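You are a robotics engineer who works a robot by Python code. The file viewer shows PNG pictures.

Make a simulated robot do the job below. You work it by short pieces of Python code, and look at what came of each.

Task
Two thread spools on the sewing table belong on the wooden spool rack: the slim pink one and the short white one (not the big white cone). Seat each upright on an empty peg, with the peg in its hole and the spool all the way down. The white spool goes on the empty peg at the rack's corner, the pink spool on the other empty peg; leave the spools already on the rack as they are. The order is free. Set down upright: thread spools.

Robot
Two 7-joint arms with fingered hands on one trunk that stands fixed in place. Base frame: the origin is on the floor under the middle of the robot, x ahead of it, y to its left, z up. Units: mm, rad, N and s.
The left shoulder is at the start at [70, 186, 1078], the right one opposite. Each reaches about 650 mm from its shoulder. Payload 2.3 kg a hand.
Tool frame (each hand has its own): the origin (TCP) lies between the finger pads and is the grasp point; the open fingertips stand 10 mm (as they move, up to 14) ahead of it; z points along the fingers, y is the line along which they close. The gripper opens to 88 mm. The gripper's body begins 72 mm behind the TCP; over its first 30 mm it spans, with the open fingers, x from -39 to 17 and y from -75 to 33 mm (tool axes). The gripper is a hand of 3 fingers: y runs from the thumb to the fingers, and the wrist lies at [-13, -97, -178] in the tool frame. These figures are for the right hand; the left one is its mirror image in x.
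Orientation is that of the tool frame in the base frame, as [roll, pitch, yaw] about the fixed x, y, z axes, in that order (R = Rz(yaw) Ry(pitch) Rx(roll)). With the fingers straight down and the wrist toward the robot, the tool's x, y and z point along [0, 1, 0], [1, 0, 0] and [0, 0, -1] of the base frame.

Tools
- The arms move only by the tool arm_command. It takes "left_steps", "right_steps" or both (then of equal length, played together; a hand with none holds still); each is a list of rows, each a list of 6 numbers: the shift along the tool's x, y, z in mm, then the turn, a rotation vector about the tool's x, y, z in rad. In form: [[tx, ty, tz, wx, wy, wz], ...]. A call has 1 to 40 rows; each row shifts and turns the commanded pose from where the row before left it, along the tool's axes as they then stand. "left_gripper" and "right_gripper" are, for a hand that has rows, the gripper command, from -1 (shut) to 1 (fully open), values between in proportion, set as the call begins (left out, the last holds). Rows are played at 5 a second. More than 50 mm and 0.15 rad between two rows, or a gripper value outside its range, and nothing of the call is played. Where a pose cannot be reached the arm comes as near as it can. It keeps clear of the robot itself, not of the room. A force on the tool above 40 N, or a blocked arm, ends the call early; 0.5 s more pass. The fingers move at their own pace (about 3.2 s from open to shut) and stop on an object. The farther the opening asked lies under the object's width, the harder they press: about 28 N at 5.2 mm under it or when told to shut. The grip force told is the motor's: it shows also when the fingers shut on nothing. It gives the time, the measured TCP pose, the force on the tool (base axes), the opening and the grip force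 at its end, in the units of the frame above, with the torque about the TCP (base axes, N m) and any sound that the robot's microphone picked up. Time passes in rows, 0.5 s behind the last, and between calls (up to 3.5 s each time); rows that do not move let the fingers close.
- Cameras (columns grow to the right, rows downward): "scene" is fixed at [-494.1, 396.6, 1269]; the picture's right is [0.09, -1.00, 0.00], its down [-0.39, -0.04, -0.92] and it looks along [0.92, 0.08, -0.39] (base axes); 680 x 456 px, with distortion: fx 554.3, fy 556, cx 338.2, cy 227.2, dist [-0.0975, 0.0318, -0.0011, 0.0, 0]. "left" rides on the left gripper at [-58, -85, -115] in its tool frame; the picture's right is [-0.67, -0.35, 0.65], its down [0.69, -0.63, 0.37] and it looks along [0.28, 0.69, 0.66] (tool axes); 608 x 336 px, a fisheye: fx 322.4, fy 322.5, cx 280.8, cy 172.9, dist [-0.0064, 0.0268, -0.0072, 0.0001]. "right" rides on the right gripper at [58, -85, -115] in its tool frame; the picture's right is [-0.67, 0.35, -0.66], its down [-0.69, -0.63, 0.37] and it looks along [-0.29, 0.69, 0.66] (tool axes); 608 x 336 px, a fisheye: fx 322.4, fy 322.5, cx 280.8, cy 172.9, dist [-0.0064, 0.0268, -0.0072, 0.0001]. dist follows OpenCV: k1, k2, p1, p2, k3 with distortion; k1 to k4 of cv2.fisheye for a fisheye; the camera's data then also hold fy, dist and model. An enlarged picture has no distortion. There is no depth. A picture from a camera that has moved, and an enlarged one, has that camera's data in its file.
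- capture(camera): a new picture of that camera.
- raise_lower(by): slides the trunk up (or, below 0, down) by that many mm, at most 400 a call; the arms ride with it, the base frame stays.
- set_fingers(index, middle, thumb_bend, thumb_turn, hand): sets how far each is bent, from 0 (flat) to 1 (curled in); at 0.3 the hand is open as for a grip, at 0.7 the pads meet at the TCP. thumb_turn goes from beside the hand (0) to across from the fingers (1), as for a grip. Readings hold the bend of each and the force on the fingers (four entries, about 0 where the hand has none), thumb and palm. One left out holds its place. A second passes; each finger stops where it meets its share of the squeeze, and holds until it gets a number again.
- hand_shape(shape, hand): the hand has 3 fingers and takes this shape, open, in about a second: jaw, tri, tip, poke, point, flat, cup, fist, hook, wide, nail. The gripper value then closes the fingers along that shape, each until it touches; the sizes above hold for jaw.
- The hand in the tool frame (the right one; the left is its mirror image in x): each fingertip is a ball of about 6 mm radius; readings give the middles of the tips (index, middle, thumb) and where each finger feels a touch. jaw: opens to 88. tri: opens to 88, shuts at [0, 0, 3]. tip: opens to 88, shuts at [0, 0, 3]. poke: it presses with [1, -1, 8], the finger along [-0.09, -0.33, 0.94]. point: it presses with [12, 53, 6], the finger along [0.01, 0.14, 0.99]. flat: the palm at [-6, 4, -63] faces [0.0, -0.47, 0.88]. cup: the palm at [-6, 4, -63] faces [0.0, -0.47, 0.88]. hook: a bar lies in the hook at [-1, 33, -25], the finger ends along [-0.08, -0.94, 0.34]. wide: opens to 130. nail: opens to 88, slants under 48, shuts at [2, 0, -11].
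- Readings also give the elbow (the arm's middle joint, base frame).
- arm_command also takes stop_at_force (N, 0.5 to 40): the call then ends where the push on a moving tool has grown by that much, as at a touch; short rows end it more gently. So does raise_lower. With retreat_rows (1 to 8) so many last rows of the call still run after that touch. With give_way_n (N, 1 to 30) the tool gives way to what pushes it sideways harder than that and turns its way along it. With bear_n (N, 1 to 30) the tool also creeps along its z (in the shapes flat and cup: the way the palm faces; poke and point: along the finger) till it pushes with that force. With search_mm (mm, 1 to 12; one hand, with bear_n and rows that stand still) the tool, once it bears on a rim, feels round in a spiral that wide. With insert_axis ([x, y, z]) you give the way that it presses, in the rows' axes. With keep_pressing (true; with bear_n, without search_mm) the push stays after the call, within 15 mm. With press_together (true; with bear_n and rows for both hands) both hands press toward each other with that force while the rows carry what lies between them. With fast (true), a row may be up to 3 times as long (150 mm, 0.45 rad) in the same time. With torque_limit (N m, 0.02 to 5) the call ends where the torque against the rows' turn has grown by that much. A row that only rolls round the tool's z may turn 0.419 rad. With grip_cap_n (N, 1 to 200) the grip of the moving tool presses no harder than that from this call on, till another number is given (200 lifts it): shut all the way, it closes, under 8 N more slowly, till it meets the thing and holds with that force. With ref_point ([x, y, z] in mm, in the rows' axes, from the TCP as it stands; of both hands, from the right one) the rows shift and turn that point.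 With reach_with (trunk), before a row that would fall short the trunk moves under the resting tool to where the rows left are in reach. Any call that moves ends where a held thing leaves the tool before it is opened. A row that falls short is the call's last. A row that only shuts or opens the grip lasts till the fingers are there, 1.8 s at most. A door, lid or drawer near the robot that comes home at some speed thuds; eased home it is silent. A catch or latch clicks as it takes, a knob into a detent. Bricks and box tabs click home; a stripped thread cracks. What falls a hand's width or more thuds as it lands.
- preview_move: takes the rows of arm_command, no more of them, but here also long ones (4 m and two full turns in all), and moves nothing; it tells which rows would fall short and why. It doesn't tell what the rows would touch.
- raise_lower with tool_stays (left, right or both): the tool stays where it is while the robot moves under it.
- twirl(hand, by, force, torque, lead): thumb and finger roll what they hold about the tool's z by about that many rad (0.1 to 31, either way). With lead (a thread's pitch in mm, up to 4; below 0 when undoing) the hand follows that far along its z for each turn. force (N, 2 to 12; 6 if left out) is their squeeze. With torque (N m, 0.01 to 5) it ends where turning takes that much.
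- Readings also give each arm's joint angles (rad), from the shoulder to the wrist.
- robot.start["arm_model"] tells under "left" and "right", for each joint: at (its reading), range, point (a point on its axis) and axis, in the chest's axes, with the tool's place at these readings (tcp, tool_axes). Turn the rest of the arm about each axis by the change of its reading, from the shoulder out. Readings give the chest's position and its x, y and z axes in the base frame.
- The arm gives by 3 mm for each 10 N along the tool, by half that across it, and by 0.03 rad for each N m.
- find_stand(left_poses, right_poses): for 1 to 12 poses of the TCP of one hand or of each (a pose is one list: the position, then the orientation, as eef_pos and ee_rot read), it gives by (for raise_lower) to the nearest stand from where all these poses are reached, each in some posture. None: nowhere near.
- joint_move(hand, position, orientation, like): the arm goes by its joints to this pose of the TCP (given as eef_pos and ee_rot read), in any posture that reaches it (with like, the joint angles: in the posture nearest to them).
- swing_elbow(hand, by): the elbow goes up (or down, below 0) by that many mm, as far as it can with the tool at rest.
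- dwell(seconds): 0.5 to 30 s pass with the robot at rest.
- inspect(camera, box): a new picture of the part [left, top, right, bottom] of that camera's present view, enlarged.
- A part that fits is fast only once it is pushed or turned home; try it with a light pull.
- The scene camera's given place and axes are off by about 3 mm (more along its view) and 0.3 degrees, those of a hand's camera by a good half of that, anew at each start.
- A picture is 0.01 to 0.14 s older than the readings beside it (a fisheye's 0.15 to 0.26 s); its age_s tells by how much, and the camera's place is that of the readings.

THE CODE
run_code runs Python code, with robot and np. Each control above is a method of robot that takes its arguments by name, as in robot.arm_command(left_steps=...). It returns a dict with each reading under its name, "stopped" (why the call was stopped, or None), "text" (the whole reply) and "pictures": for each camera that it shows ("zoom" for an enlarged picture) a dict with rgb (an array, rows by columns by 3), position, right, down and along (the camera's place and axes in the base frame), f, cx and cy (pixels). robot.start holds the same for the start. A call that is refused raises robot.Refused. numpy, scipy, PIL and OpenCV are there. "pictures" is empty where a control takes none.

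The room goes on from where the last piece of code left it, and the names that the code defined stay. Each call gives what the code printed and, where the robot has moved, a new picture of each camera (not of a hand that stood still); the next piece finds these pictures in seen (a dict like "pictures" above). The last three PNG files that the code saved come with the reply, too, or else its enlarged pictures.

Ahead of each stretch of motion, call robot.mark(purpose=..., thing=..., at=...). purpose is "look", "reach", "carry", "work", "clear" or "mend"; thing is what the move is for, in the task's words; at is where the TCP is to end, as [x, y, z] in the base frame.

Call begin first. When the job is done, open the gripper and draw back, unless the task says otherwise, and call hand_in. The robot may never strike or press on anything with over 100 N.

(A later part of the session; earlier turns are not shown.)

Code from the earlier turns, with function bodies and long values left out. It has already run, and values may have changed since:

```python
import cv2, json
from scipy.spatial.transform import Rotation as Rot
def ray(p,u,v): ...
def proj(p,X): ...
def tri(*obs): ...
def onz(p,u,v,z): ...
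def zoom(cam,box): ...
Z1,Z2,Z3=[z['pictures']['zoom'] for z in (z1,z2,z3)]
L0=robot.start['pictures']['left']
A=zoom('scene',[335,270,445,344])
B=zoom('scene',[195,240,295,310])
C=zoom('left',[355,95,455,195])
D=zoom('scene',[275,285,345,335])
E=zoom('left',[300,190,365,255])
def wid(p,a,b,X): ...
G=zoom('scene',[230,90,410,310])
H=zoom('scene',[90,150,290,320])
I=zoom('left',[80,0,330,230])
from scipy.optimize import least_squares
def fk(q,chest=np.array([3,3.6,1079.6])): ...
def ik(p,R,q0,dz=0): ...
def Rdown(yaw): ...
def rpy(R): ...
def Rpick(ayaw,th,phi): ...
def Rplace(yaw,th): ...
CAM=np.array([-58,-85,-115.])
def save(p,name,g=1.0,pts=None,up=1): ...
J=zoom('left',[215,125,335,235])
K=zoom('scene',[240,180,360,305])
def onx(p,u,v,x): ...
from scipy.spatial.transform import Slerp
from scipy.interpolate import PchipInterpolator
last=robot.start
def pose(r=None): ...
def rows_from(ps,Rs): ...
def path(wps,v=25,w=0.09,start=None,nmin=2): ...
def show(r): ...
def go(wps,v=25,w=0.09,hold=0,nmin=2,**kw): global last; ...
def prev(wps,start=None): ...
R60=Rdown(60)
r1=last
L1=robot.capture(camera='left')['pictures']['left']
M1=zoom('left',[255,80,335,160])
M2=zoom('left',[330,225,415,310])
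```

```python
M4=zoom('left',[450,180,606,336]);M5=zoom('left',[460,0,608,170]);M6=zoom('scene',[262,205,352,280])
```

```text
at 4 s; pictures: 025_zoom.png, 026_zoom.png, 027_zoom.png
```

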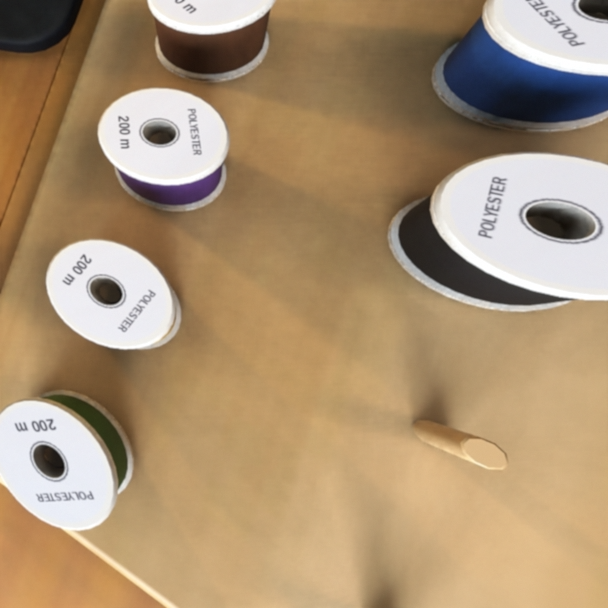

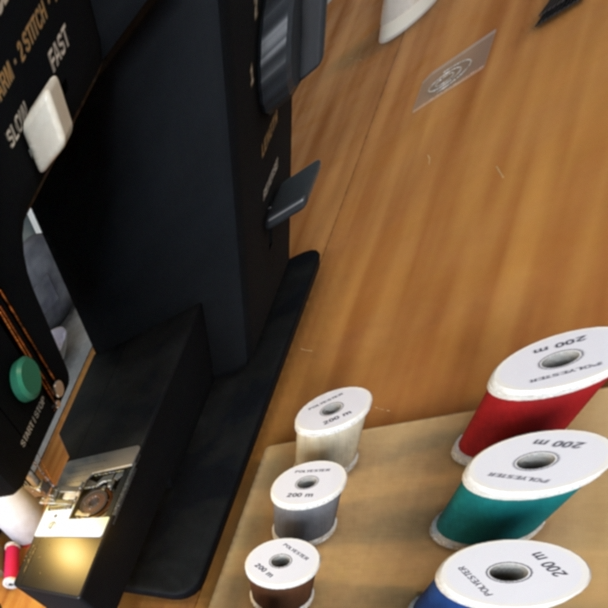

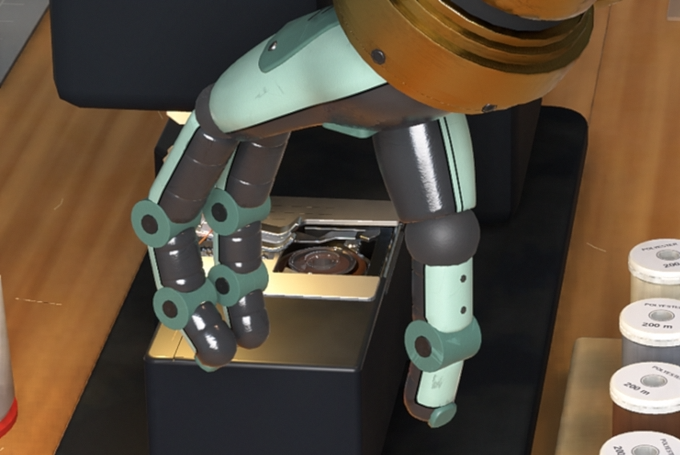

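```python
VIEW={0:pose(robot.start),1:pose(r1)}
OBS=[]
def ob(n,view,p,u,v,s=1.5):OBS.append((n,view,p,u,v,s))
for n,l in {
 'peg1':[('s',A,332,257),(0,C,334,370)],
 'peg1b':[('s',A,327,368),(0,C,392,433)],
 'peg2':[('s',A,332.5,171),(0,C,208,257),(1,M4,486,453.5)],
 'green':[('s',A,118,219),(0,C,114,538),(1,M4,48.5,461)],
 'black':[('s',A,334.5,67),(0,C,85,143),(1,M4,560,220.5)],
 'yellow':[('s',A,127.5,134.5),(0,C,8,412),(1,M4,106,291)],
 'purple':[('s',A,138,58),(0,Z3,166,299),(1,M4,159,132.5)],
 'brown':[('s',Z1,276,143),(0,Z3,126,252.5),(1,M5,281,560.5)],
 'grey':[('s',Z1,281,102),(0,Z3,93,212),(1,M5,307.5,482)],
 'cream':[('s',Z1,286,64),(0,Z3,62,176),(1,M5,332.5,408.5)],
 'blue':[('s',Z1,394,146),(0,Z3,204,173),(1,M5,509,571.5)],
 'teal':[('s',Z1,394,106),(0,Z3,163,136),(1,M5,536,460.5)],
 'red':[('s',Z1,394.5,68),(0,Z3,128,103),(1,M5,561,359)],
 'white':[('s',D,306,150),(0,E,213.5,274),(1,M2,220.5,255)],
 'thr':[('s',D,270,438),(0,E,411,472),(1,M2,274,548.5)],
 'thr2':[(0,E,369,552),(1,M2,150,536)],
 'pinktop':[('s',B,285.5,325.5),(1,M1,310,481)],
 }.items():
    for o in l:ob(n,*o)
def corr(p,view,x,dv=None):
    q=dict(p);Rc=np.stack([p['right'],p['down'],p['along']],1)
    if isinstance(view,str):
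        q['position']=p['position']+x[:3];Rc=Rot.from_rotvec(x[3:6]).as_matrix()@Rc
    else:
        P,R=VIEW[view] if not isinstance(view,tuple) else view
        q['position']=p['position']+R@x[6:9];Rc=Rot.from_rotvec(R@x[9:12]).as_matrix()@Rc
        if dv is not None:
            dR=Rot.from_rotvec(dv[3:]).as_matrix();q['position']=P+dv[:3]+dR@(q['position']-P);Rc=dR@Rc
    q['right'],q['down'],q['along']=Rc.T;return q
FIX=[]
def bundle(verbose=True):
    global XC,PTS,DV
    names=sorted({o[0] for o in OBS});vs=sorted(VIEW)
    X0=np.array([tri(*[(o[2],o[3],o[4]) for o in OBS if o[0]==n])[0] for n in names])
    def f(x):
        dv=x[12:12+6*len(vs)].reshape(-1,6);X=x[12+6*len(vs):].reshape(-1,3);r=[]
        for n,view,p,u,v,s in OBS:
            q=corr(p,view,x,None if view=='s' else dv[vs.index(view)]);r+=list((proj(q,X[names.index(n)])[0]-[u,v])/s)
        for Xt,hv,view,p,u,v,s in FIX:
            d=dv[vs.index(hv)];P,R=VIEW[hv];Xw=P+d[:3]+Rot.from_rotvec(d[3:]).as_matrix()@R@np.array(Xt)
            q=corr(p,view,x,None if view=='s' else d);r+=list((proj(q,Xw)[0]-[u,v])/s)
        return np.r_[r,x[:3]/3,x[3:6]/.005,x[6:9]/1.6,x[9:12]/.003,(dv/([.3]*3+[.001]*3)).ravel()]
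    s=least_squares(f,np.r_[np.zeros(12+6*len(vs)),X0.ravel()],x_scale='jac')
    XC=s.x[:12];DV=dict(zip(vs,s.x[12:12+6*len(vs)].reshape(-1,6)));PTS=dict(zip(names,s.x[12+6*len(vs):].reshape(-1,3)))
    sd=np.sqrt(np.diag(np.linalg.inv(s.jac.T@s.jac)))
    if verbose:
        print('rms',np.sqrt(np.mean(s.fun[:2*len(OBS)]**2)),'scene',XC[:3],XC[3:6]*1e3,'hand',XC[6:9],XC[9:12]*1e3,'sd',sd[6:9])
        for k in DV:print(' view',k,DV[k][:3],DV[k][3:]*1e3)
        for i,n in enumerate(names):print(' ',n,PTS[n],sd[12+6*len(vs)+3*i:][:3])
        print([(OBS[i][0],OBS[i][1],s.fun[2*i:2*i+2]) for i in range(len(OBS)) if abs(s.fun[2*i:2*i+2]).max()>2], s.fun[2*len(OBS):2*len(OBS)+2*len(FIX)])
bundle()
P,R=pose();tips=P+np.array(last['left_fingertips'])@R.T
def ring(c,ax,r,n=48):
    ax=np.array(ax,float);ax/=np.linalg.norm(ax);e=np.cross(ax,[.3,.5,.81]);e/=np.linalg.norm(e);g=np.cross(ax,e);t=np.linspace(0,2*np.pi,n,endpoint=False)
    return np.array(c)+r*(np.outer(np.cos(t),e)+np.outer(np.sin(t),g))
q=corr(M6,'s',XC);save(q,'a.png',.8,np.vstack([ring(t,t-q['position'],6) for t in tips]))
M7=zoom('left',[215,155,375,320]);q=corr(M7,1,XC);save(q,'b.png',.7,np.vstack([ring(t,t-q['position'],6) for t in tips]))
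```

```text
rms 0.22586271322221965 scene [ 2.37 -1.2  -0.41] [-4.58  0.55 -1.99] hand [-1.18 -1.45 -0.11] [-0.49 -0.19 -0.08] sd [1.   0.84 1.51]
 view 0 [-0.08  0.01  0.  ] [-0.04  0.05  0.05]
 view 1 [0.06 0.   0.  ] [ 0.18 -0.02 -0.04]
  black [359.18 378.9  803.18] [1.04 0.95 1.93]
  blue [403.19 379.03 803.77] [1.49 1.03 2.23]
  brown [404.05 435.33 802.43] [1.62 0.96 2.28]
  cream [492.22 435.02 802.81] [3.07 1.11 2.95]
  green [270.49 435.23 803.4 ] [0.77 0.76 1.78]
  grey [448.32 435.15 802.31] [2.18 1.03 2.55]
  peg1 [270.68 378.93 795.09] [1.12 0.87 1.98]
  peg1b [269.77 378.83 761.33] [1.11 0.88 2.06]
  peg2 [314.77 378.85 795.07] [0.91 0.9  1.85]
  pinktop [380.02 658.91 756.87] [0.92 0.94 1.96]
  purple [359.03 435.17 803.2 ] [1.04 0.85 1.94]
  red [491.63 378.85 803.32] [2.89 1.19 2.86]
  teal [447.54 378.97 803.37] [2.04 1.1  2.5 ]
  thr [269.14 519.59 746.93] [0.67 0.65 1.84]
  thr2 [262.49 534.29 747.22] [0.66 0.65 1.87]
  white [299.69 516.56 789.45] [0.72 0.67 1.78]
  yellow [314.87 435.16 803.55] [0.88 0.8  1.84]
[] []
at 4 s; pictures: a.png, b.png
```

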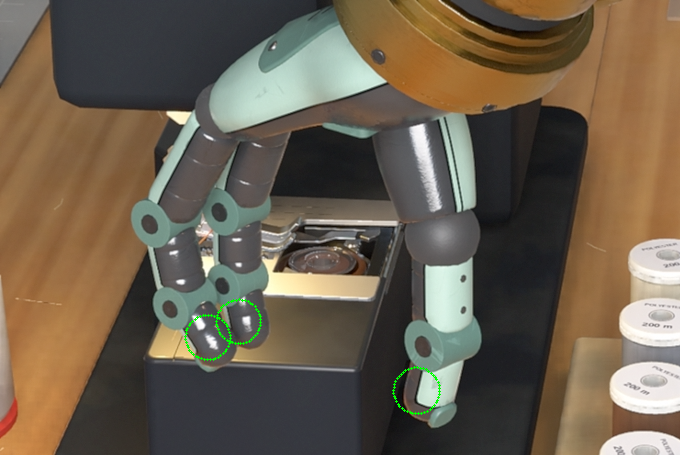

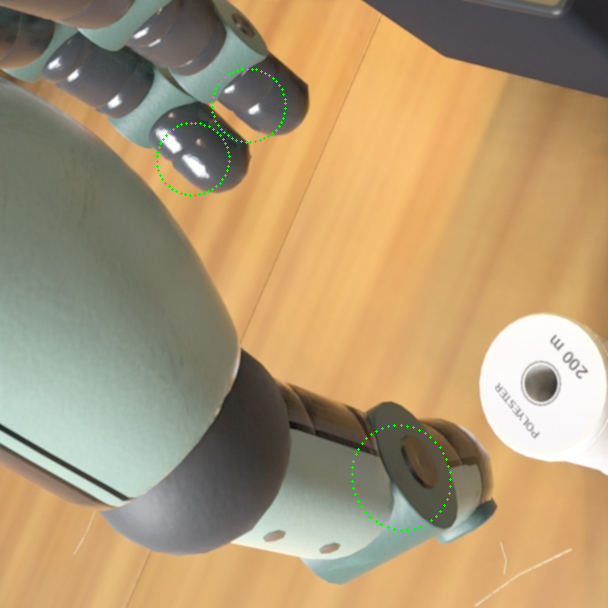

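```python
T1=zoom('left',[240,160,305,225]);T2=zoom('left',[295,255,365,325]);T3=zoom('scene',[268,235,338,282])
print(L1['position'],P+R@CAM, R.T@(L1['position']-P), R.T@L1['right'],R.T@L1['down'],R.T@L1['along'])
P0,R0=VIEW[0];print(R0.T@(L0['position']-P0), R0.T@L0['right'],R0.T@L0['down'],R0.T@L0['along'])
for a,b in [((246,327),(273,98)),((213,345),(215,158)),((427,400),(443,470))]:
    X,e=tri((corr(M6,'s',XC),*a),(corr(M7,1,XC),*b));print(R.T@(X-P),e)
save(T1,'a.png',.7);save(T2,'b.png',.7);save(T3,'c.png',.7)
```

```text
[311.2 417.3 976.5] [310.26 417.28 976.31] [ -58.81  -84.51 -115.19] [-0.67 -0.35  0.66] [ 0.69 -0.63  0.36] [0.29 0.69 0.66]
[ -59.3   -83.18 -116.49] [-0.67 -0.35  0.66] [ 0.69 -0.63  0.36] [0.29 0.7  0.66]
[-7.76 32.16  6.69] [0.03, 0.03]
[ 6.69 31.63  6.22] [0.11, 0.11]
[ -3.06 -33.34   7.15] [0.02, 0.02]
at 4 s; pictures: a.png, b.png, c.png
```

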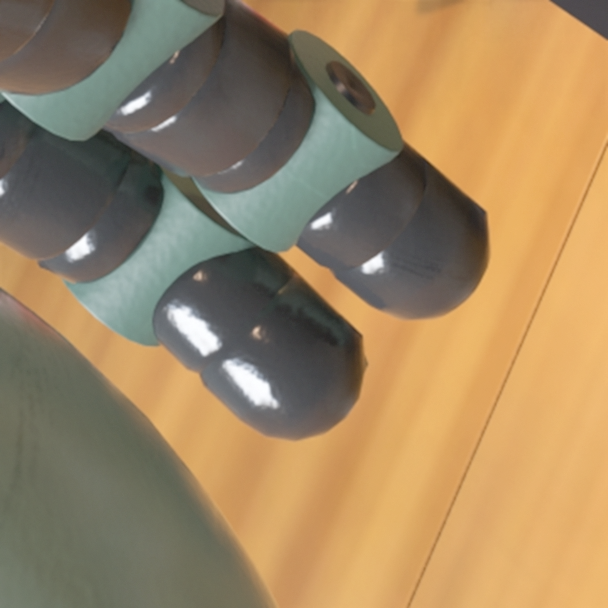

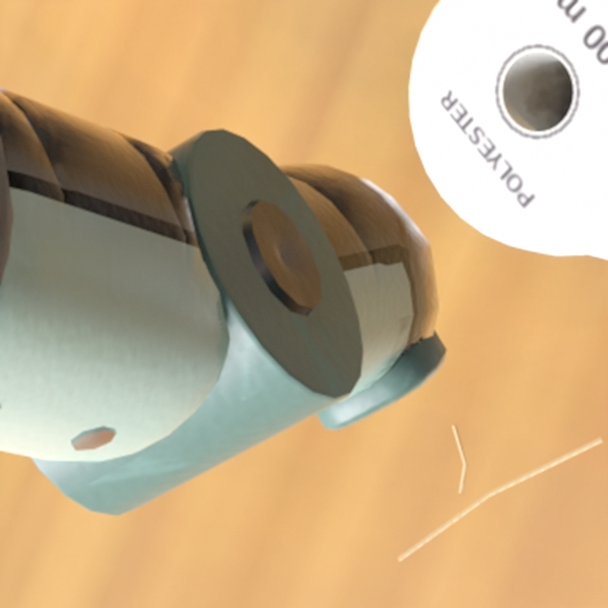

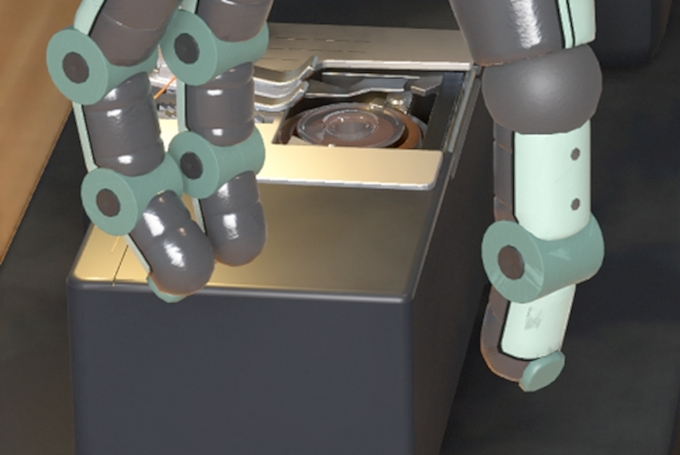

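```python
robot.mark(purpose='reach',thing='white spool',at=[298.7,517.6,782])
go([([298.7,517.6,815],R60),([298.7,517.6,782],R60)],v=16,left_gripper=0.0)
r2=last
N1=zoom('left',[235,170,385,320]);N2=zoom('scene',[265,265,355,335])
```

```text
stopped None t 6.0
  eef_pos [298.9, 517.4, 781.9]
  ee_rot [-3.138, 0.001, 2.621]
  force [0.1, 0.1, 0.5]
  wrist_torque [0.01, -0.03, 0.0]
  finger_gap 43.6
  grip_force 0.0
  bend [0.5, 0.51, 0.5, 1.0]
  finger forces [0.1, 0.0, 0.1, 0.1, 0.0, 0.1]
  fingertips [[-4.7, 27.9, 2.9], [9.5, 28.3, 3.3], [-0.8, -28.1, 3.1]]
  joint angles [1.669, 0.3, -0.976, 1.716, -0.742, 0.709, 1.618]
  elbow [283.7, 271.5, 1084.6]
  chest [5.1, 2.7, 1077.5] [("left joints allow a turn about the tool's z of", [1.571, -1.745])]
at 6 s; pictures: scene, left, 033_zoom.png, 034_zoom.png
```

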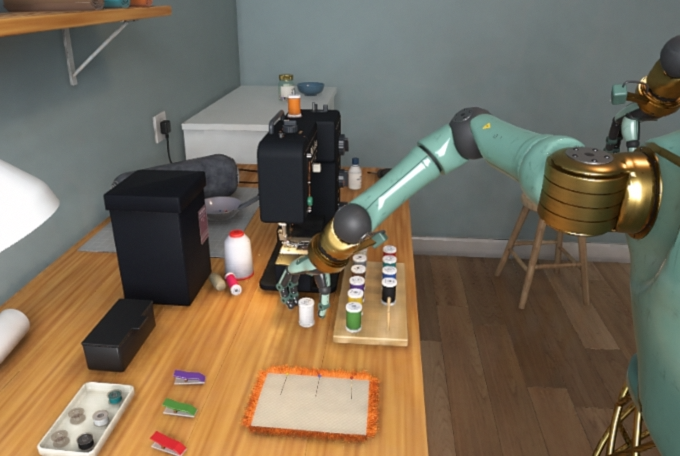

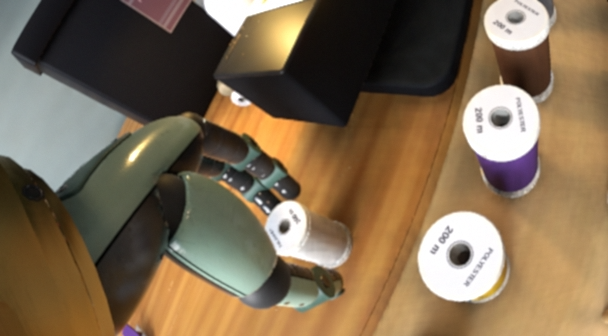

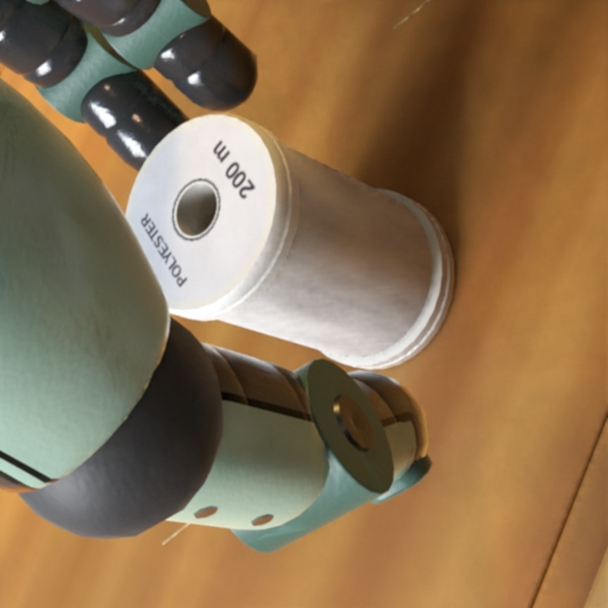

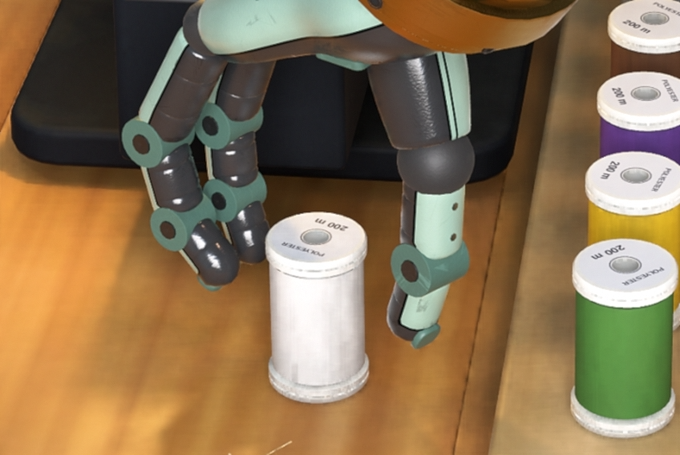

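```python
VIEW[2]=pose(r2);P,R=VIEW[2];L2=seen['left']
print(R.T@(L2['position']-P))
for a,b in [((316,237),(197,209)),((247,241),(220,74)),((410,318),(378,422))]:
    X,e=tri((corr(N2,'s',XC),*a),(corr(N1,2,XC),*b));print(X,R.T@(X-P),e)
N3=zoom('left',[410,70,560,310]);N4=zoom('left',[200,60,280,130])
```

```text
[ -58.93  -85.31 -115.44]
[300.19 516.57 789.04] [-1.54 -0.11 -7.14] [0.09, 0.09]
[318.72 537.5  775.04] [-7.19 27.32  6.77] [0.66, 0.66]
[286.76 490.4  774.41] [ -2.89 -29.43   7.59] [0.48, 0.48]
at 6 s; pictures: 036_zoom.png, 037_zoom.png
```

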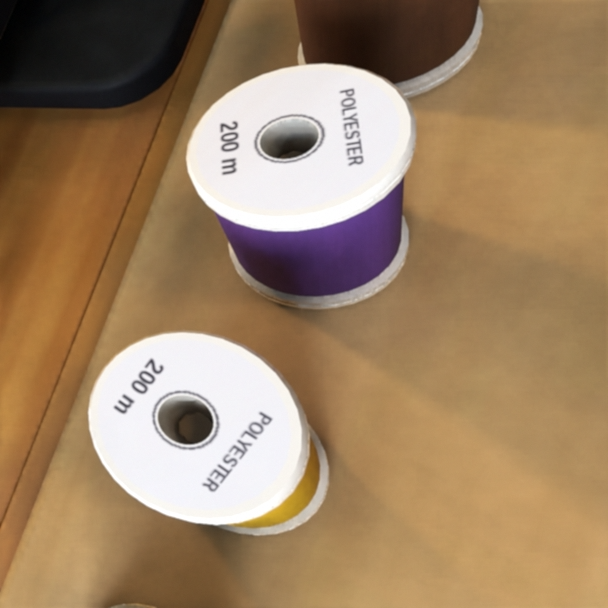

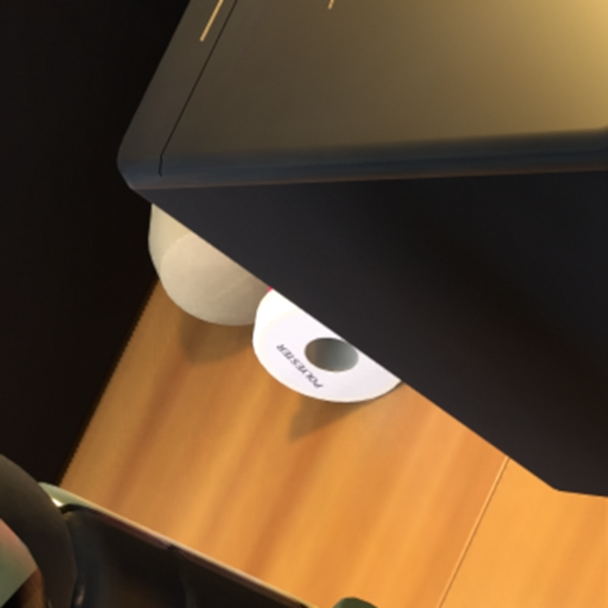

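```python
ob('white',2,N1,197,209);ob('purple',2,N3,290,138);ob('yellow',2,N3,186,420);ob('pinktop',2,N4,331,354)
last=robot.arm_command(left_steps=[[0]*6]*2,left_gripper=-1,grip_cap_n=14);show(last);r3=last
O1=zoom('left',[235,170,385,320]);O2=zoom('scene',[265,265,355,335])
```

```text
stopped None t 7.7
  eef_pos [298.6, 517.5, 782.0]
  ee_rot [-3.138, 0.001, 2.621]
  force [-0.6, -0.2, 0.2]
  wrist_torque [0.0, -0.02, 0.04]
  finger_gap 18.4
  grip_force 14.0
  bend [0.61, 0.63, 0.62, 1.0]
  finger forces [9.2, 4.1, 0.0, 0.0, 13.0, 0.0]
  fingertips [[-5.3, 16.2, 2.9], [10.3, 14.2, 3.2], [0.3, -15.9, 2.2]]
  joint angles [1.669, 0.3, -0.976, 1.716, -0.742, 0.709, 1.618]
  elbow [283.7, 271.5, 1084.6]
  chest [5.1, 2.7, 1077.5] [('left_mean force', [-0.06, -0.07, 0.11]), ('left_touch', [[-5.2, 13.5, 2.9], [7.7, 10.6, 2.6], [-1.2, -12.0, 2.0]]), ('right_mean force', [-0.15, -0.1, 0.14]), ("left joints allow a turn about the tool's z of", [1.571, -1.745])]
at 8 s; pictures: scene, left, 039_zoom.png, 040_zoom.png
```

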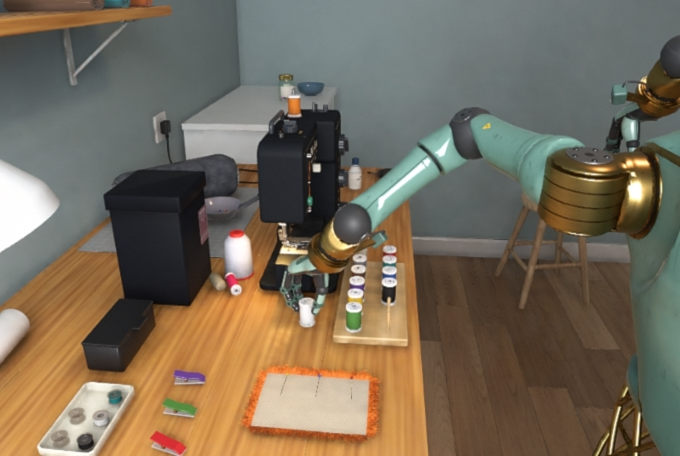

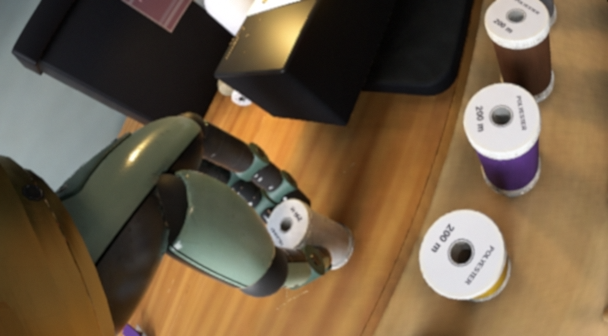

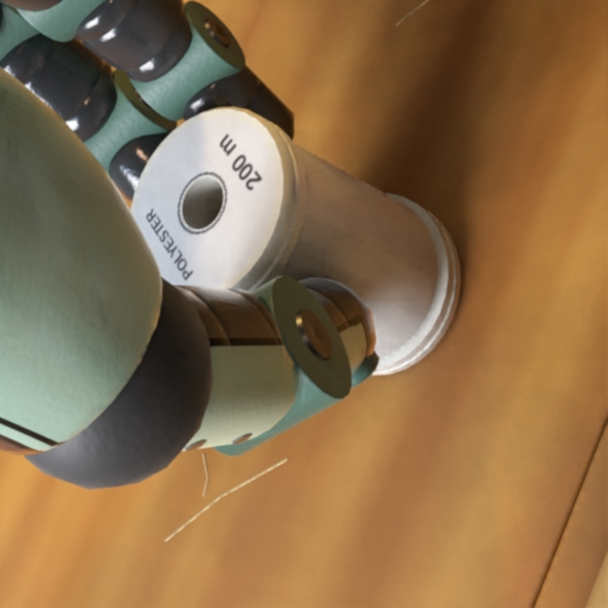

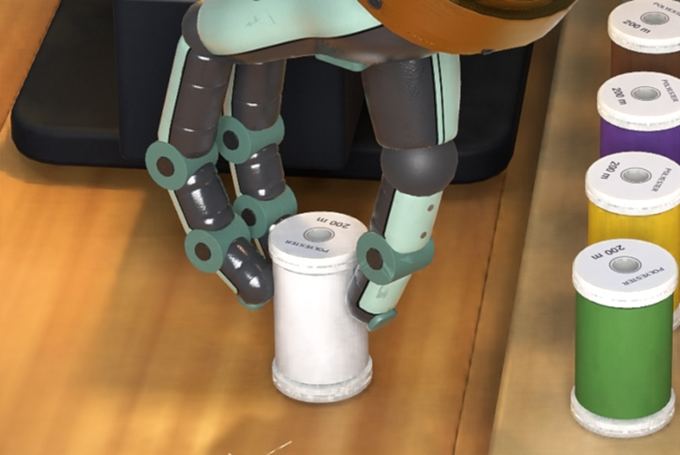

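```python
robot.mark(purpose='carry',thing='white spool',at=[269,380,796])
go([([298,515,830],R60),([290,480,862],R60),([274,405,860],R60),([269,380.2,838],R60)],v=22)
r4=last;L4=seen['left']
Q1=zoom('left',[255,175,405,325]);Q2=zoom('scene',[345,255,445,340])
```

```text
stopped None t 10.4
  eef_pos [269.1, 381.1, 836.9]
  ee_rot [3.138, -0.004, 2.623]
  force [-0.9, 0.7, -0.7]
  wrist_torque [0.0, 0.02, 0.02]
  finger_gap 18.5
  grip_force 13.9
  bend [0.61, 0.63, 0.61, 1.0]
  finger forces [8.7, 4.2, 0.0, 0.0, 12.8, 0.1]
  fingertips [[-5.3, 16.2, 2.9], [10.3, 14.2, 3.2], [0.3, -15.9, 2.2]]
  joint angles [1.927, -0.232, -0.906, 2.475, -0.49, 0.841, 1.443]
  elbow [288.7, 150.2, 1144.4]
  chest [4.8, 2.0, 1078.4] [('left_touch', [[-4.8, 12.7, 3.1], [7.4, 10.7, 3.0], [0.7, -11.8, 1.8]]), ("left joints allow a turn about the tool's z of", [4.712, 0.0])]
at 10 s; pictures: scene, left, 043_zoom.png, 044_zoom.png
```

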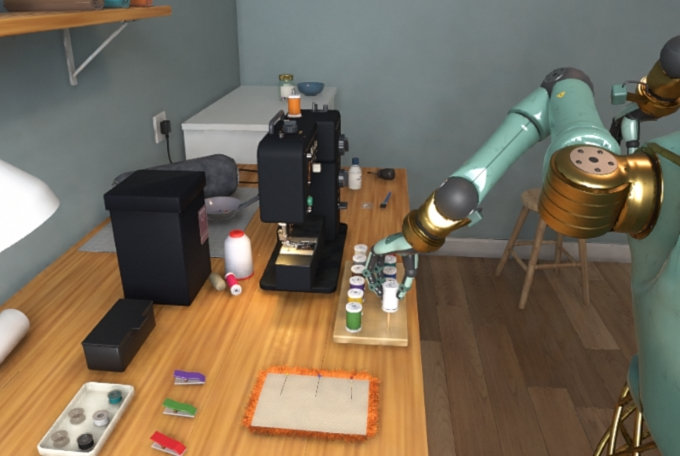

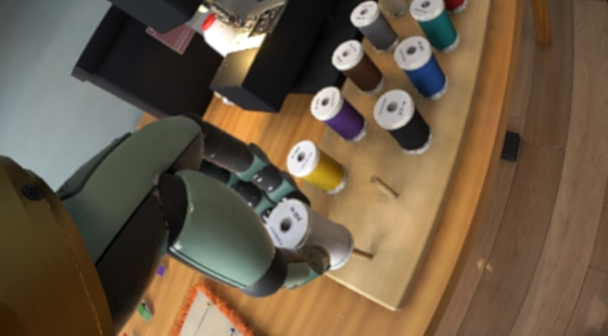

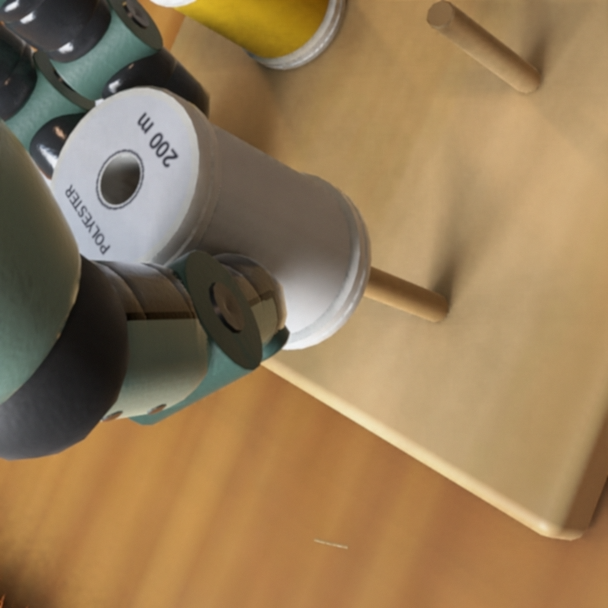

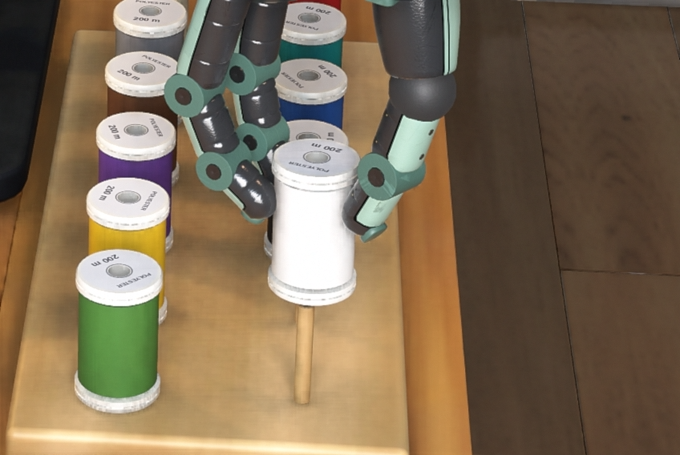

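```python
VIEW[4]=pose(r4)
Q3=zoom('left',[280,60,440,220])
ob('peg2',4,Q1,439,14.5)
q=corr(Q3,4,XC);print({n:proj(q,PTS[n]) for n in ('yellow','purple','black','peg2')})
Q4=zoom('scene',[362,275,422,335])
```

```text
{'yellow': array([[ 59.05, 370.68]]), 'purple': array([[143.74, 181.72]]), 'black': array([[383.96, 190.16]]), 'peg2': array([[309.01, 443.05]])}
at 10 s; pictures: 046_zoom.png, 047_zoom.png
```

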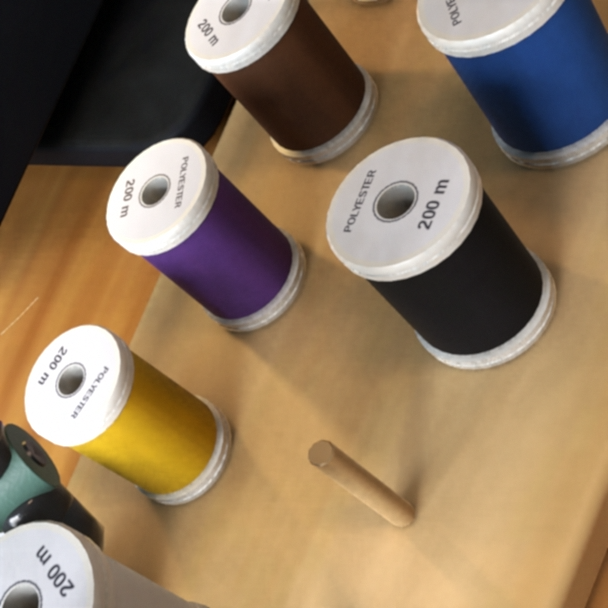

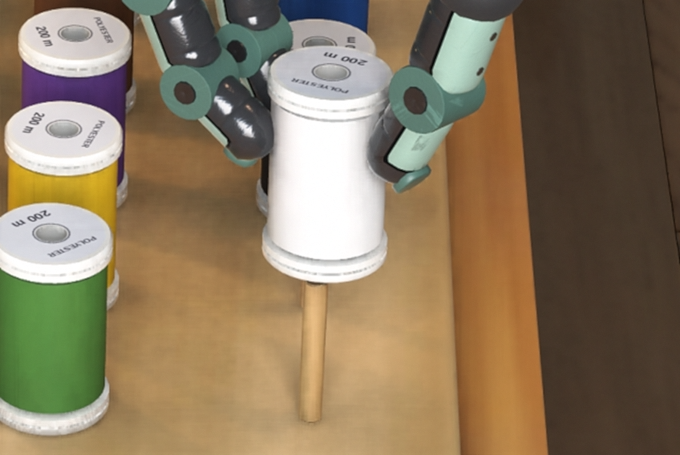

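```python
import inspect as _i
ob('yellow',4,Q3,70.5,380);ob('purple',4,Q3,154,191);ob('black',4,Q3,395.5,201.5);ob('peg2',4,Q3,321,453.5);ob('brown',4,Q3,235,9,3)
ob('peg1b',4,Q1,437,308,3)
ob('wt4',4,Q1,120,179.5);ob('wt4','s',Q4,331.5,72)
def bundle(verbose=True,only=None):
    global XC,PTS,DV
    names=sorted({o[0] for o in OBS});vs=sorted(VIEW)
    X0=np.array([tri(*[(o[2],o[3],o[4]) for o in OBS if o[0]==n])[0] for n in names])
    def f(x):
        dv=x[12:12+6*len(vs)].reshape(-1,6);X=x[12+6*len(vs):].reshape(-1,3);r=[]
        for n,view,p,u,v,s in OBS:
            q=corr(p,view,x,None if view=='s' else dv[vs.index(view)]);r+=list((proj(q,X[names.index(n)])[0]-[u,v])/s)
        return np.r_[r,x[:3]/3,x[3:6]/.005,x[6:9]/1.6,x[9:12]/.003,(dv/([1.2]*3+[.004]*3)).ravel()]
    s=least_squares(f,np.r_[np.zeros(12+6*len(vs)),X0.ravel()],x_scale='jac')
    XC=s.x[:12];DV=dict(zip(vs,s.x[12:12+6*len(vs)].reshape(-1,6)));PTS=dict(zip(names,s.x[12+6*len(vs):].reshape(-1,3)))
    sd=np.sqrt(np.diag(np.linalg.inv(s.jac.T@s.jac)))
    if verbose:
        print('rms',np.sqrt(np.mean(s.fun[:2*len(OBS)]**2)),'scene',XC[:3],XC[3:6]*1e3,'hand',XC[6:9],XC[9:12]*1e3,'sd',sd[6:9])
        for k in DV:print(' view',k,DV[k][:3],DV[k][3:]*1e3)
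        for i,n in enumerate(names):
            if only is None or n in only:print(' ',n,PTS[n])
        print([(OBS[i][0],OBS[i][1],s.fun[2*i:2*i+2]) for i in range(len(OBS)) if abs(s.fun[2*i:2*i+2]).max()>1.5])
bundle()
def cc(p,view):return corr(p,view,XC,None if view=='s' else DV[view])
def circfit(obs,c0,ax,r,zprior=None):
    # obs: list of (pic,[(u,v)...]) on the rim
    def f(c):
        out=[]
        for p,l in obs:
            uv=proj(p,ring(c,ax,r,1440))
            for a in l:out.append(np.min(np.linalg.norm(uv-a,axis=1)))
        if zprior is not None:out.append((c[2]-zprior)*5)
        return out
    s=least_squares(f,c0,diff_step=1e-4);return s.x,s.fun
wt=PTS['wt4'];wb=wt-[0,0,42.3]
pts=np.vstack([ring(wt,[0,0,1],13),ring(wb+[0,0,.5],[0,0,1],13.3),wb[None],PTS['peg1'][None],PTS['peg1b'][None]])
save(cc(Q1,4),'a.png',.9,pts);save(cc(Q4,'s'),'b.png',1.3,pts)
wt=PTS['white'];wb=wt-[0,0,42.3]
pts=np.vstack([ring(wt,[0,0,1],13),ring(wb+[0,0,.5],[0,0,1],13.3),wb[None]])
save(cc(N1,2),'c.png',.9,pts)
```

```text
rms 0.4338907883610713 scene [1.75 0.34 1.15] [-6.67  2.13 -2.37] hand [-0.97 -1.08  0.34] [-2.75 -0.92 -0.74] sd [1.22 1.13 1.51]
 view 0 [-0.88  0.   -0.22] [ 0.26  1.44 -0.17]
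 view 1 [ 0.26 -0.45 -0.36] [-0.99  1.1  -0.38]
 view 2 [-0.26  0.27 -0.73] [-0.17  1.1   0.07]
 view 4 [0.6  0.12 1.12] [ 6.96 -6.73  1.87]
  black [359.66 379.01 802.19]
  blue [403.67 379.21 803.  ]
  brown [403.99 435.57 802.15]
  cream [493.34 435.33 801.6 ]
  green [270.8  435.46 802.56]
  grey [449.11 435.44 801.26]
  peg1 [270.74 379.09 794.59]
  peg1b [270.87 378.85 759.6 ]
  peg2 [315.23 378.89 793.87]
  pinktop [380.53 659.73 755.69]
  purple [359.49 435.4  802.4 ]
  red [492.46 379.01 802.36]
  teal [448.14 379.14 802.53]
  thr [269.47 519.97 745.81]
  thr2 [262.8  534.68 746.11]
  white [300.06 516.96 788.39]
  wt4 [271.03 378.71 845.48]
  yellow [315.22 435.36 802.45]
[('wt4', 's', array([-1.72, -2.05]))]
at 10 s; pictures: a.png, b.png, c.png
```

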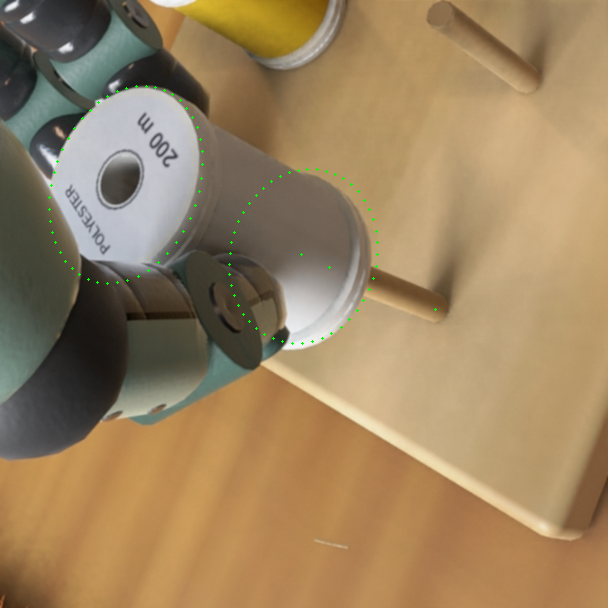

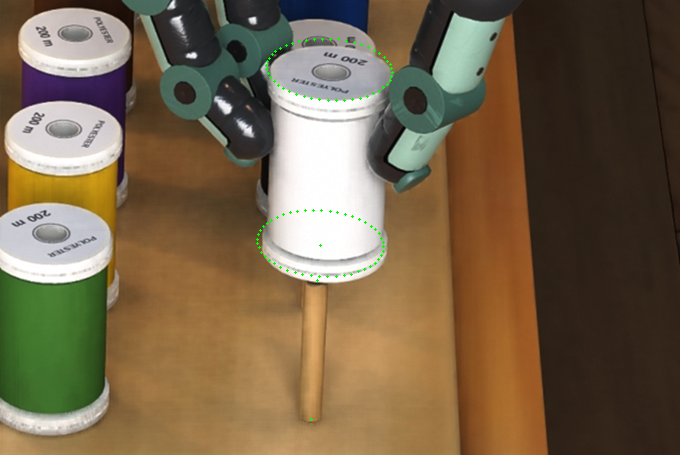

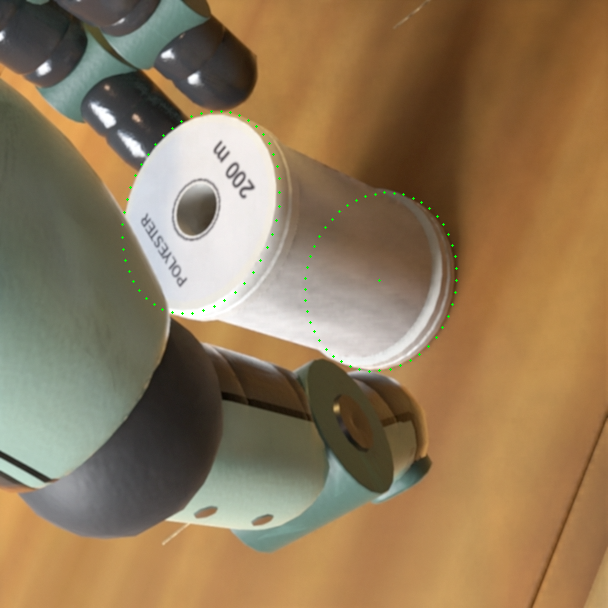

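```python
rr=robot.inspect(camera='left',box=[255,175,405,325]);Q5=rr['pictures']['zoom'];print(rr.keys())
for p in (L4,Q1,Q3,Q5):print(p['position'],np.round(p['right'],4).tolist(),np.round(p['along'],4).tolist(),p['age_s'])
print(np.abs(Q5['rgb'].astype(int)-Q1['rgb']).mean())
```

```text
dict_keys(['stopped', 'text', '3.54 times; it has an f, cx and cy of its own', 'pictures'])
[307.5 414.6 897.8] [0.4054, -0.6379, -0.6548] [0.0956, 0.742, -0.6636] 0.188
[277.2 276.1 952.1] [0.4037, -0.6325, -0.661] [0.095, 0.7476, -0.6573] 0.185
[277.2 276.1 952.1] [0.4037, -0.6325, -0.661] [0.095, 0.7476, -0.6573] 0.185
[277.2 276.1 952.1] [0.4037, -0.6325, -0.661] [0.095, 0.7476, -0.6573] 0.185
10.636044263619576
at 10 s; pictures: 048_zoom.png
```

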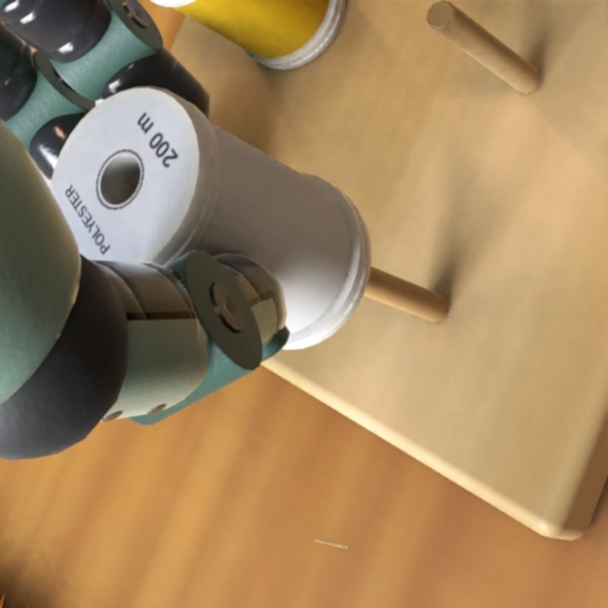

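```python
P,R=pose()
robot.mark(purpose='carry',thing='white spool',at=[269.6,382,793])
go([(P+[.8,.9,-4],R),(P+[.8,.9,-15],R),(P+[.5,.8,-45],R)],v=4,stop_at_force=4)
r5=last
U1=zoom('left',[255,175,405,325]);U2=zoom('scene',[345,265,445,345])
```

```text
stopped stopped in row 6 (left hand): the force on the tool changed by as much as was asked; the commanded pose now lies on the row's line, as far along as the tool got t 12.1
  eef_pos [270.7, 381.4, 828.2]
  ee_rot [3.139, -0.004, 2.623]
  force [0.4, -0.5, 0.7]
  wrist_torque [-0.01, -0.04, -0.03]
  finger_gap 18.8
  grip_force 13.8
  bend [0.62, 0.63, 0.61, 1.0]
  finger forces [9.9, 3.9, 0.0, 0.0, 13.6, 0.1]
  fingertips [[-4.1, 15.2, 3.0], [10.3, 14.2, 3.2], [0.3, -15.9, 2.2]]
  joint angles [1.894, -0.222, -0.888, 2.456, -0.456, 0.848, 1.438]
  elbow [289.7, 150.5, 1136.4]
  chest [4.7, 1.6, 1078.3] [('left_touch', [[-3.7, 11.7, 2.9], [7.3, 10.2, 3.2], [0.2, -12.1, 1.8]]), ("left joints allow a turn about the tool's z of", [4.712, 0.0]), ('stopped in row 6 (left hand)', "the force on the tool changed by as much as was asked; the commanded pose now lies on the row's line, as far along as the tool got")]
at 12 s; pictures: scene, left, 050_zoom.png, 051_zoom.png
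```

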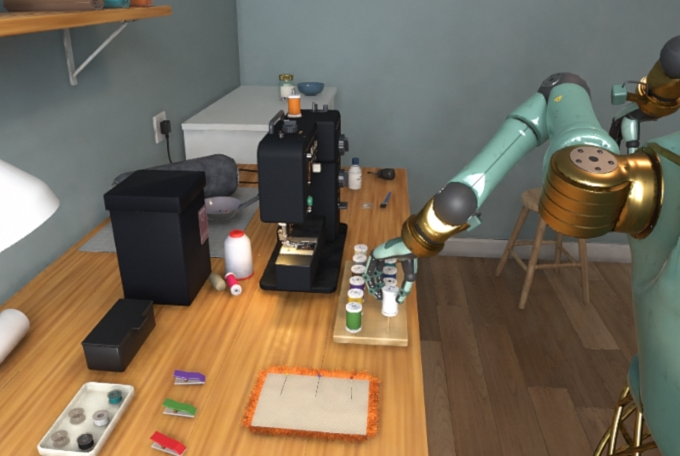

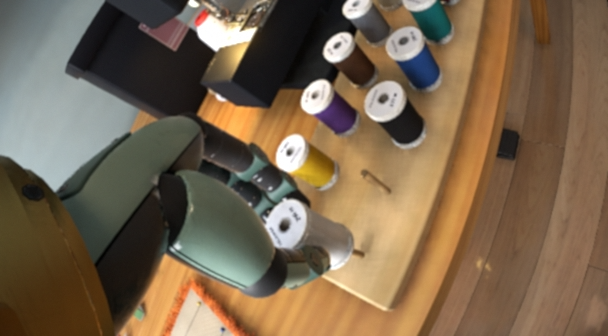

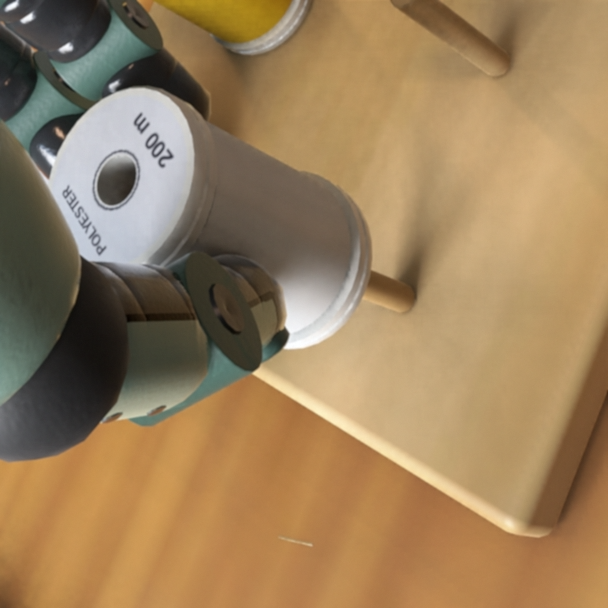

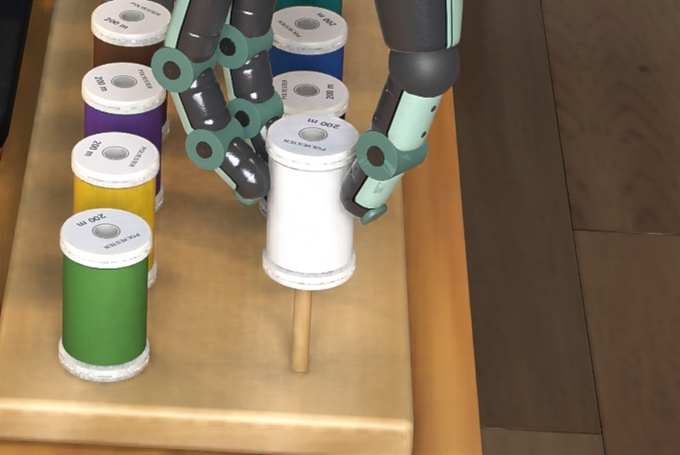

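```python
VIEW[5]=pose(r5)
U3=zoom('left',[270,55,430,215]);U4=zoom('scene',[362,275,422,335]);U5=zoom('left',[295,205,375,285])
```

```text
at 12 s; pictures: 053_zoom.png, 054_zoom.png, 055_zoom.png
```

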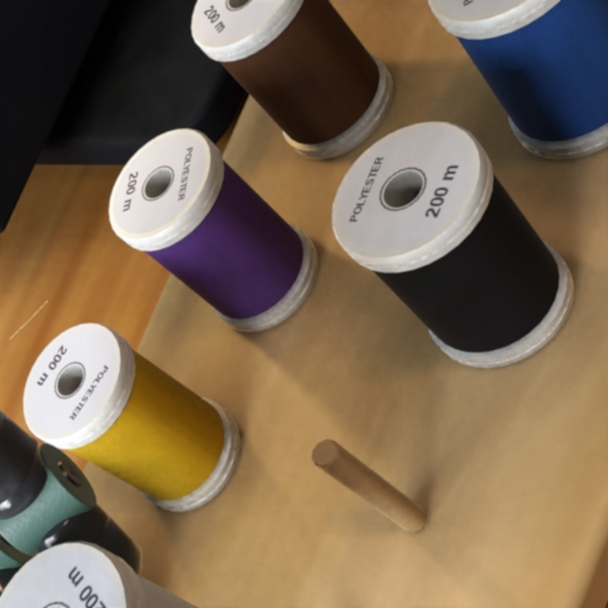

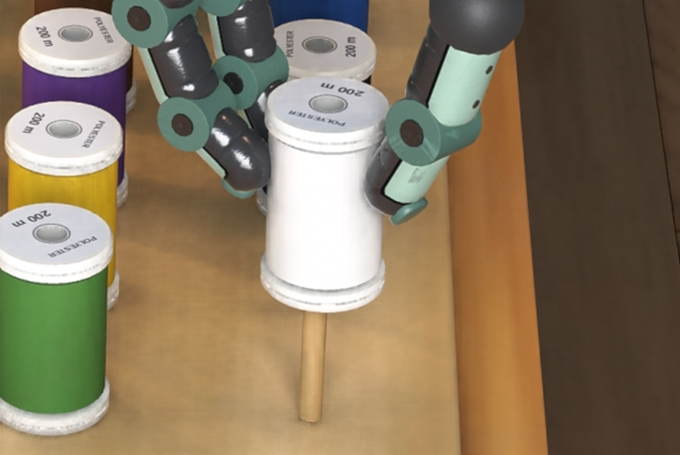

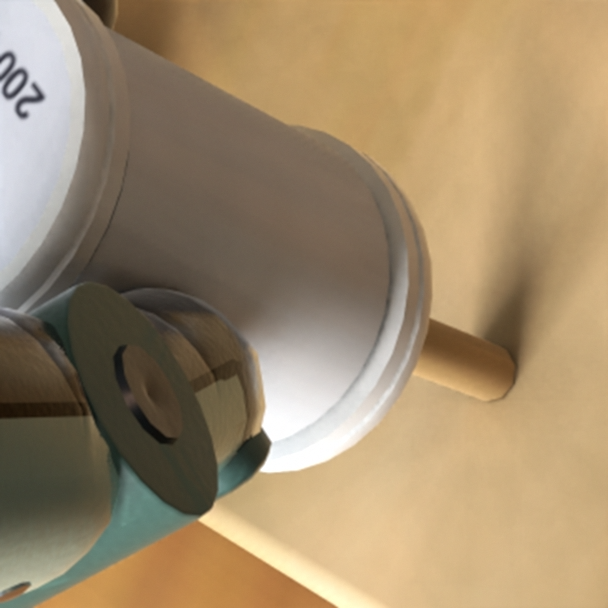

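```python
ob('yellow',5,U3,69.5,380);ob('purple',5,U3,158.5,183);ob('black',5,U3,402.5,189);ob('peg2',5,U3,325,452.5)
ob('peg1b',5,U5,491,373,3)
ob('wt5',5,U1,116.5,179.5);ob('wt5','s',U4,328,103.5)
ob('green','s',U4,51,232.5);ob('yellow','s',U4,63.5,129);ob('black','s',U4,319,45);ob('purple','s',U4,75,34)
bundle(only=['peg1','peg1b','peg2','wt4','wt5','green','black','yellow','purple'])
def silfit(obs,c0,ax,r,h=(0.6,3.5)):
    ax=np.array(ax,float)
    def f(c):
        out=[]
        for p,l in obs:
            uv=proj(p,np.vstack([ring(c[:3]+ax*hh,ax,c[3],360) for hh in h])).astype(np.float32);hull=cv2.convexHull(uv)
            out+=[cv2.pointPolygonTest(hull,(float(a),float(b)),True) for a,b in l]
        return np.r_[out,(c[3]-r)*2]
    x0=np.r_[c0,r]
    s=least_squares(lambda d:f(x0+d-10),np.full(4,10.),diff_step=3e-3);return x0+s.x-10,s.fun
c,e=silfit([(cc(U5,5),[(310,127),(360,152),(408,203),(431,280),(427,335),(392,407),(335,456),(290,471)]),(cc(U4,'s'),[(260.5,272),(384.5,278),(322,312),(285,304),(360,305)])],[271,378,795],[0,0,1],13.1);print(c,e)
pts=np.vstack([ring(c[:3]+[0,0,.6],[0,0,1],c[3]),ring(c[:3],[0,0,1],3.3,24)]+[ring([*PTS['peg1'][:2],z],[0,0,1],2.4,12) for z in (760,770,780,794)])
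save(cc(U5,5),'a.png',.9,pts);save(cc(U4,'s'),'b.png',1.3,pts)
```

```text
rms 0.4176417517817303 scene [1.84 0.12 0.91] [-6.39  1.86 -1.93] hand [-0.73 -1.01  0.28] [-2.67 -0.84 -0.87] sd [1.19 1.12 1.51]
 view 0 [-0.78  0.04 -0.23] [0.03 1.47 0.03]
 view 1 [ 0.47 -0.32 -0.36] [-0.99  0.82 -0.21]
 view 2 [-0.04  0.39 -0.69] [-0.13  1.04  0.18]
 view 4 [0.9  0.35 1.04] [ 6.86 -7.15  2.1 ]
 view 5 [-0.85 -0.48  0.1 ] [-0.03  1.01 -0.59]
  black [359.67 379.37 802.4 ]
  green [270.87 435.76 802.79]
  peg1 [270.93 379.37 794.58]
  peg1b [270.98 379.15 759.72]
  peg2 [315.32 379.22 794.02]
  purple [359.61 435.74 802.37]
  wt4 [271.13 378.98 845.56]
  wt5 [271.9  378.69 836.8 ]
  yellow [315.27 435.68 802.52]
[('wt4', 's', array([-1.83, -2.19]))]
[270.55 377.95 794.6   13.1 ] [-1.17  1.37  1.52 -0.73 -2.08 -0.19  0.5  -0.07 -0.88  1.14  0.35 -0.52
  2.73 -0.01]
at 12 s; pictures: a.png, b.png
```

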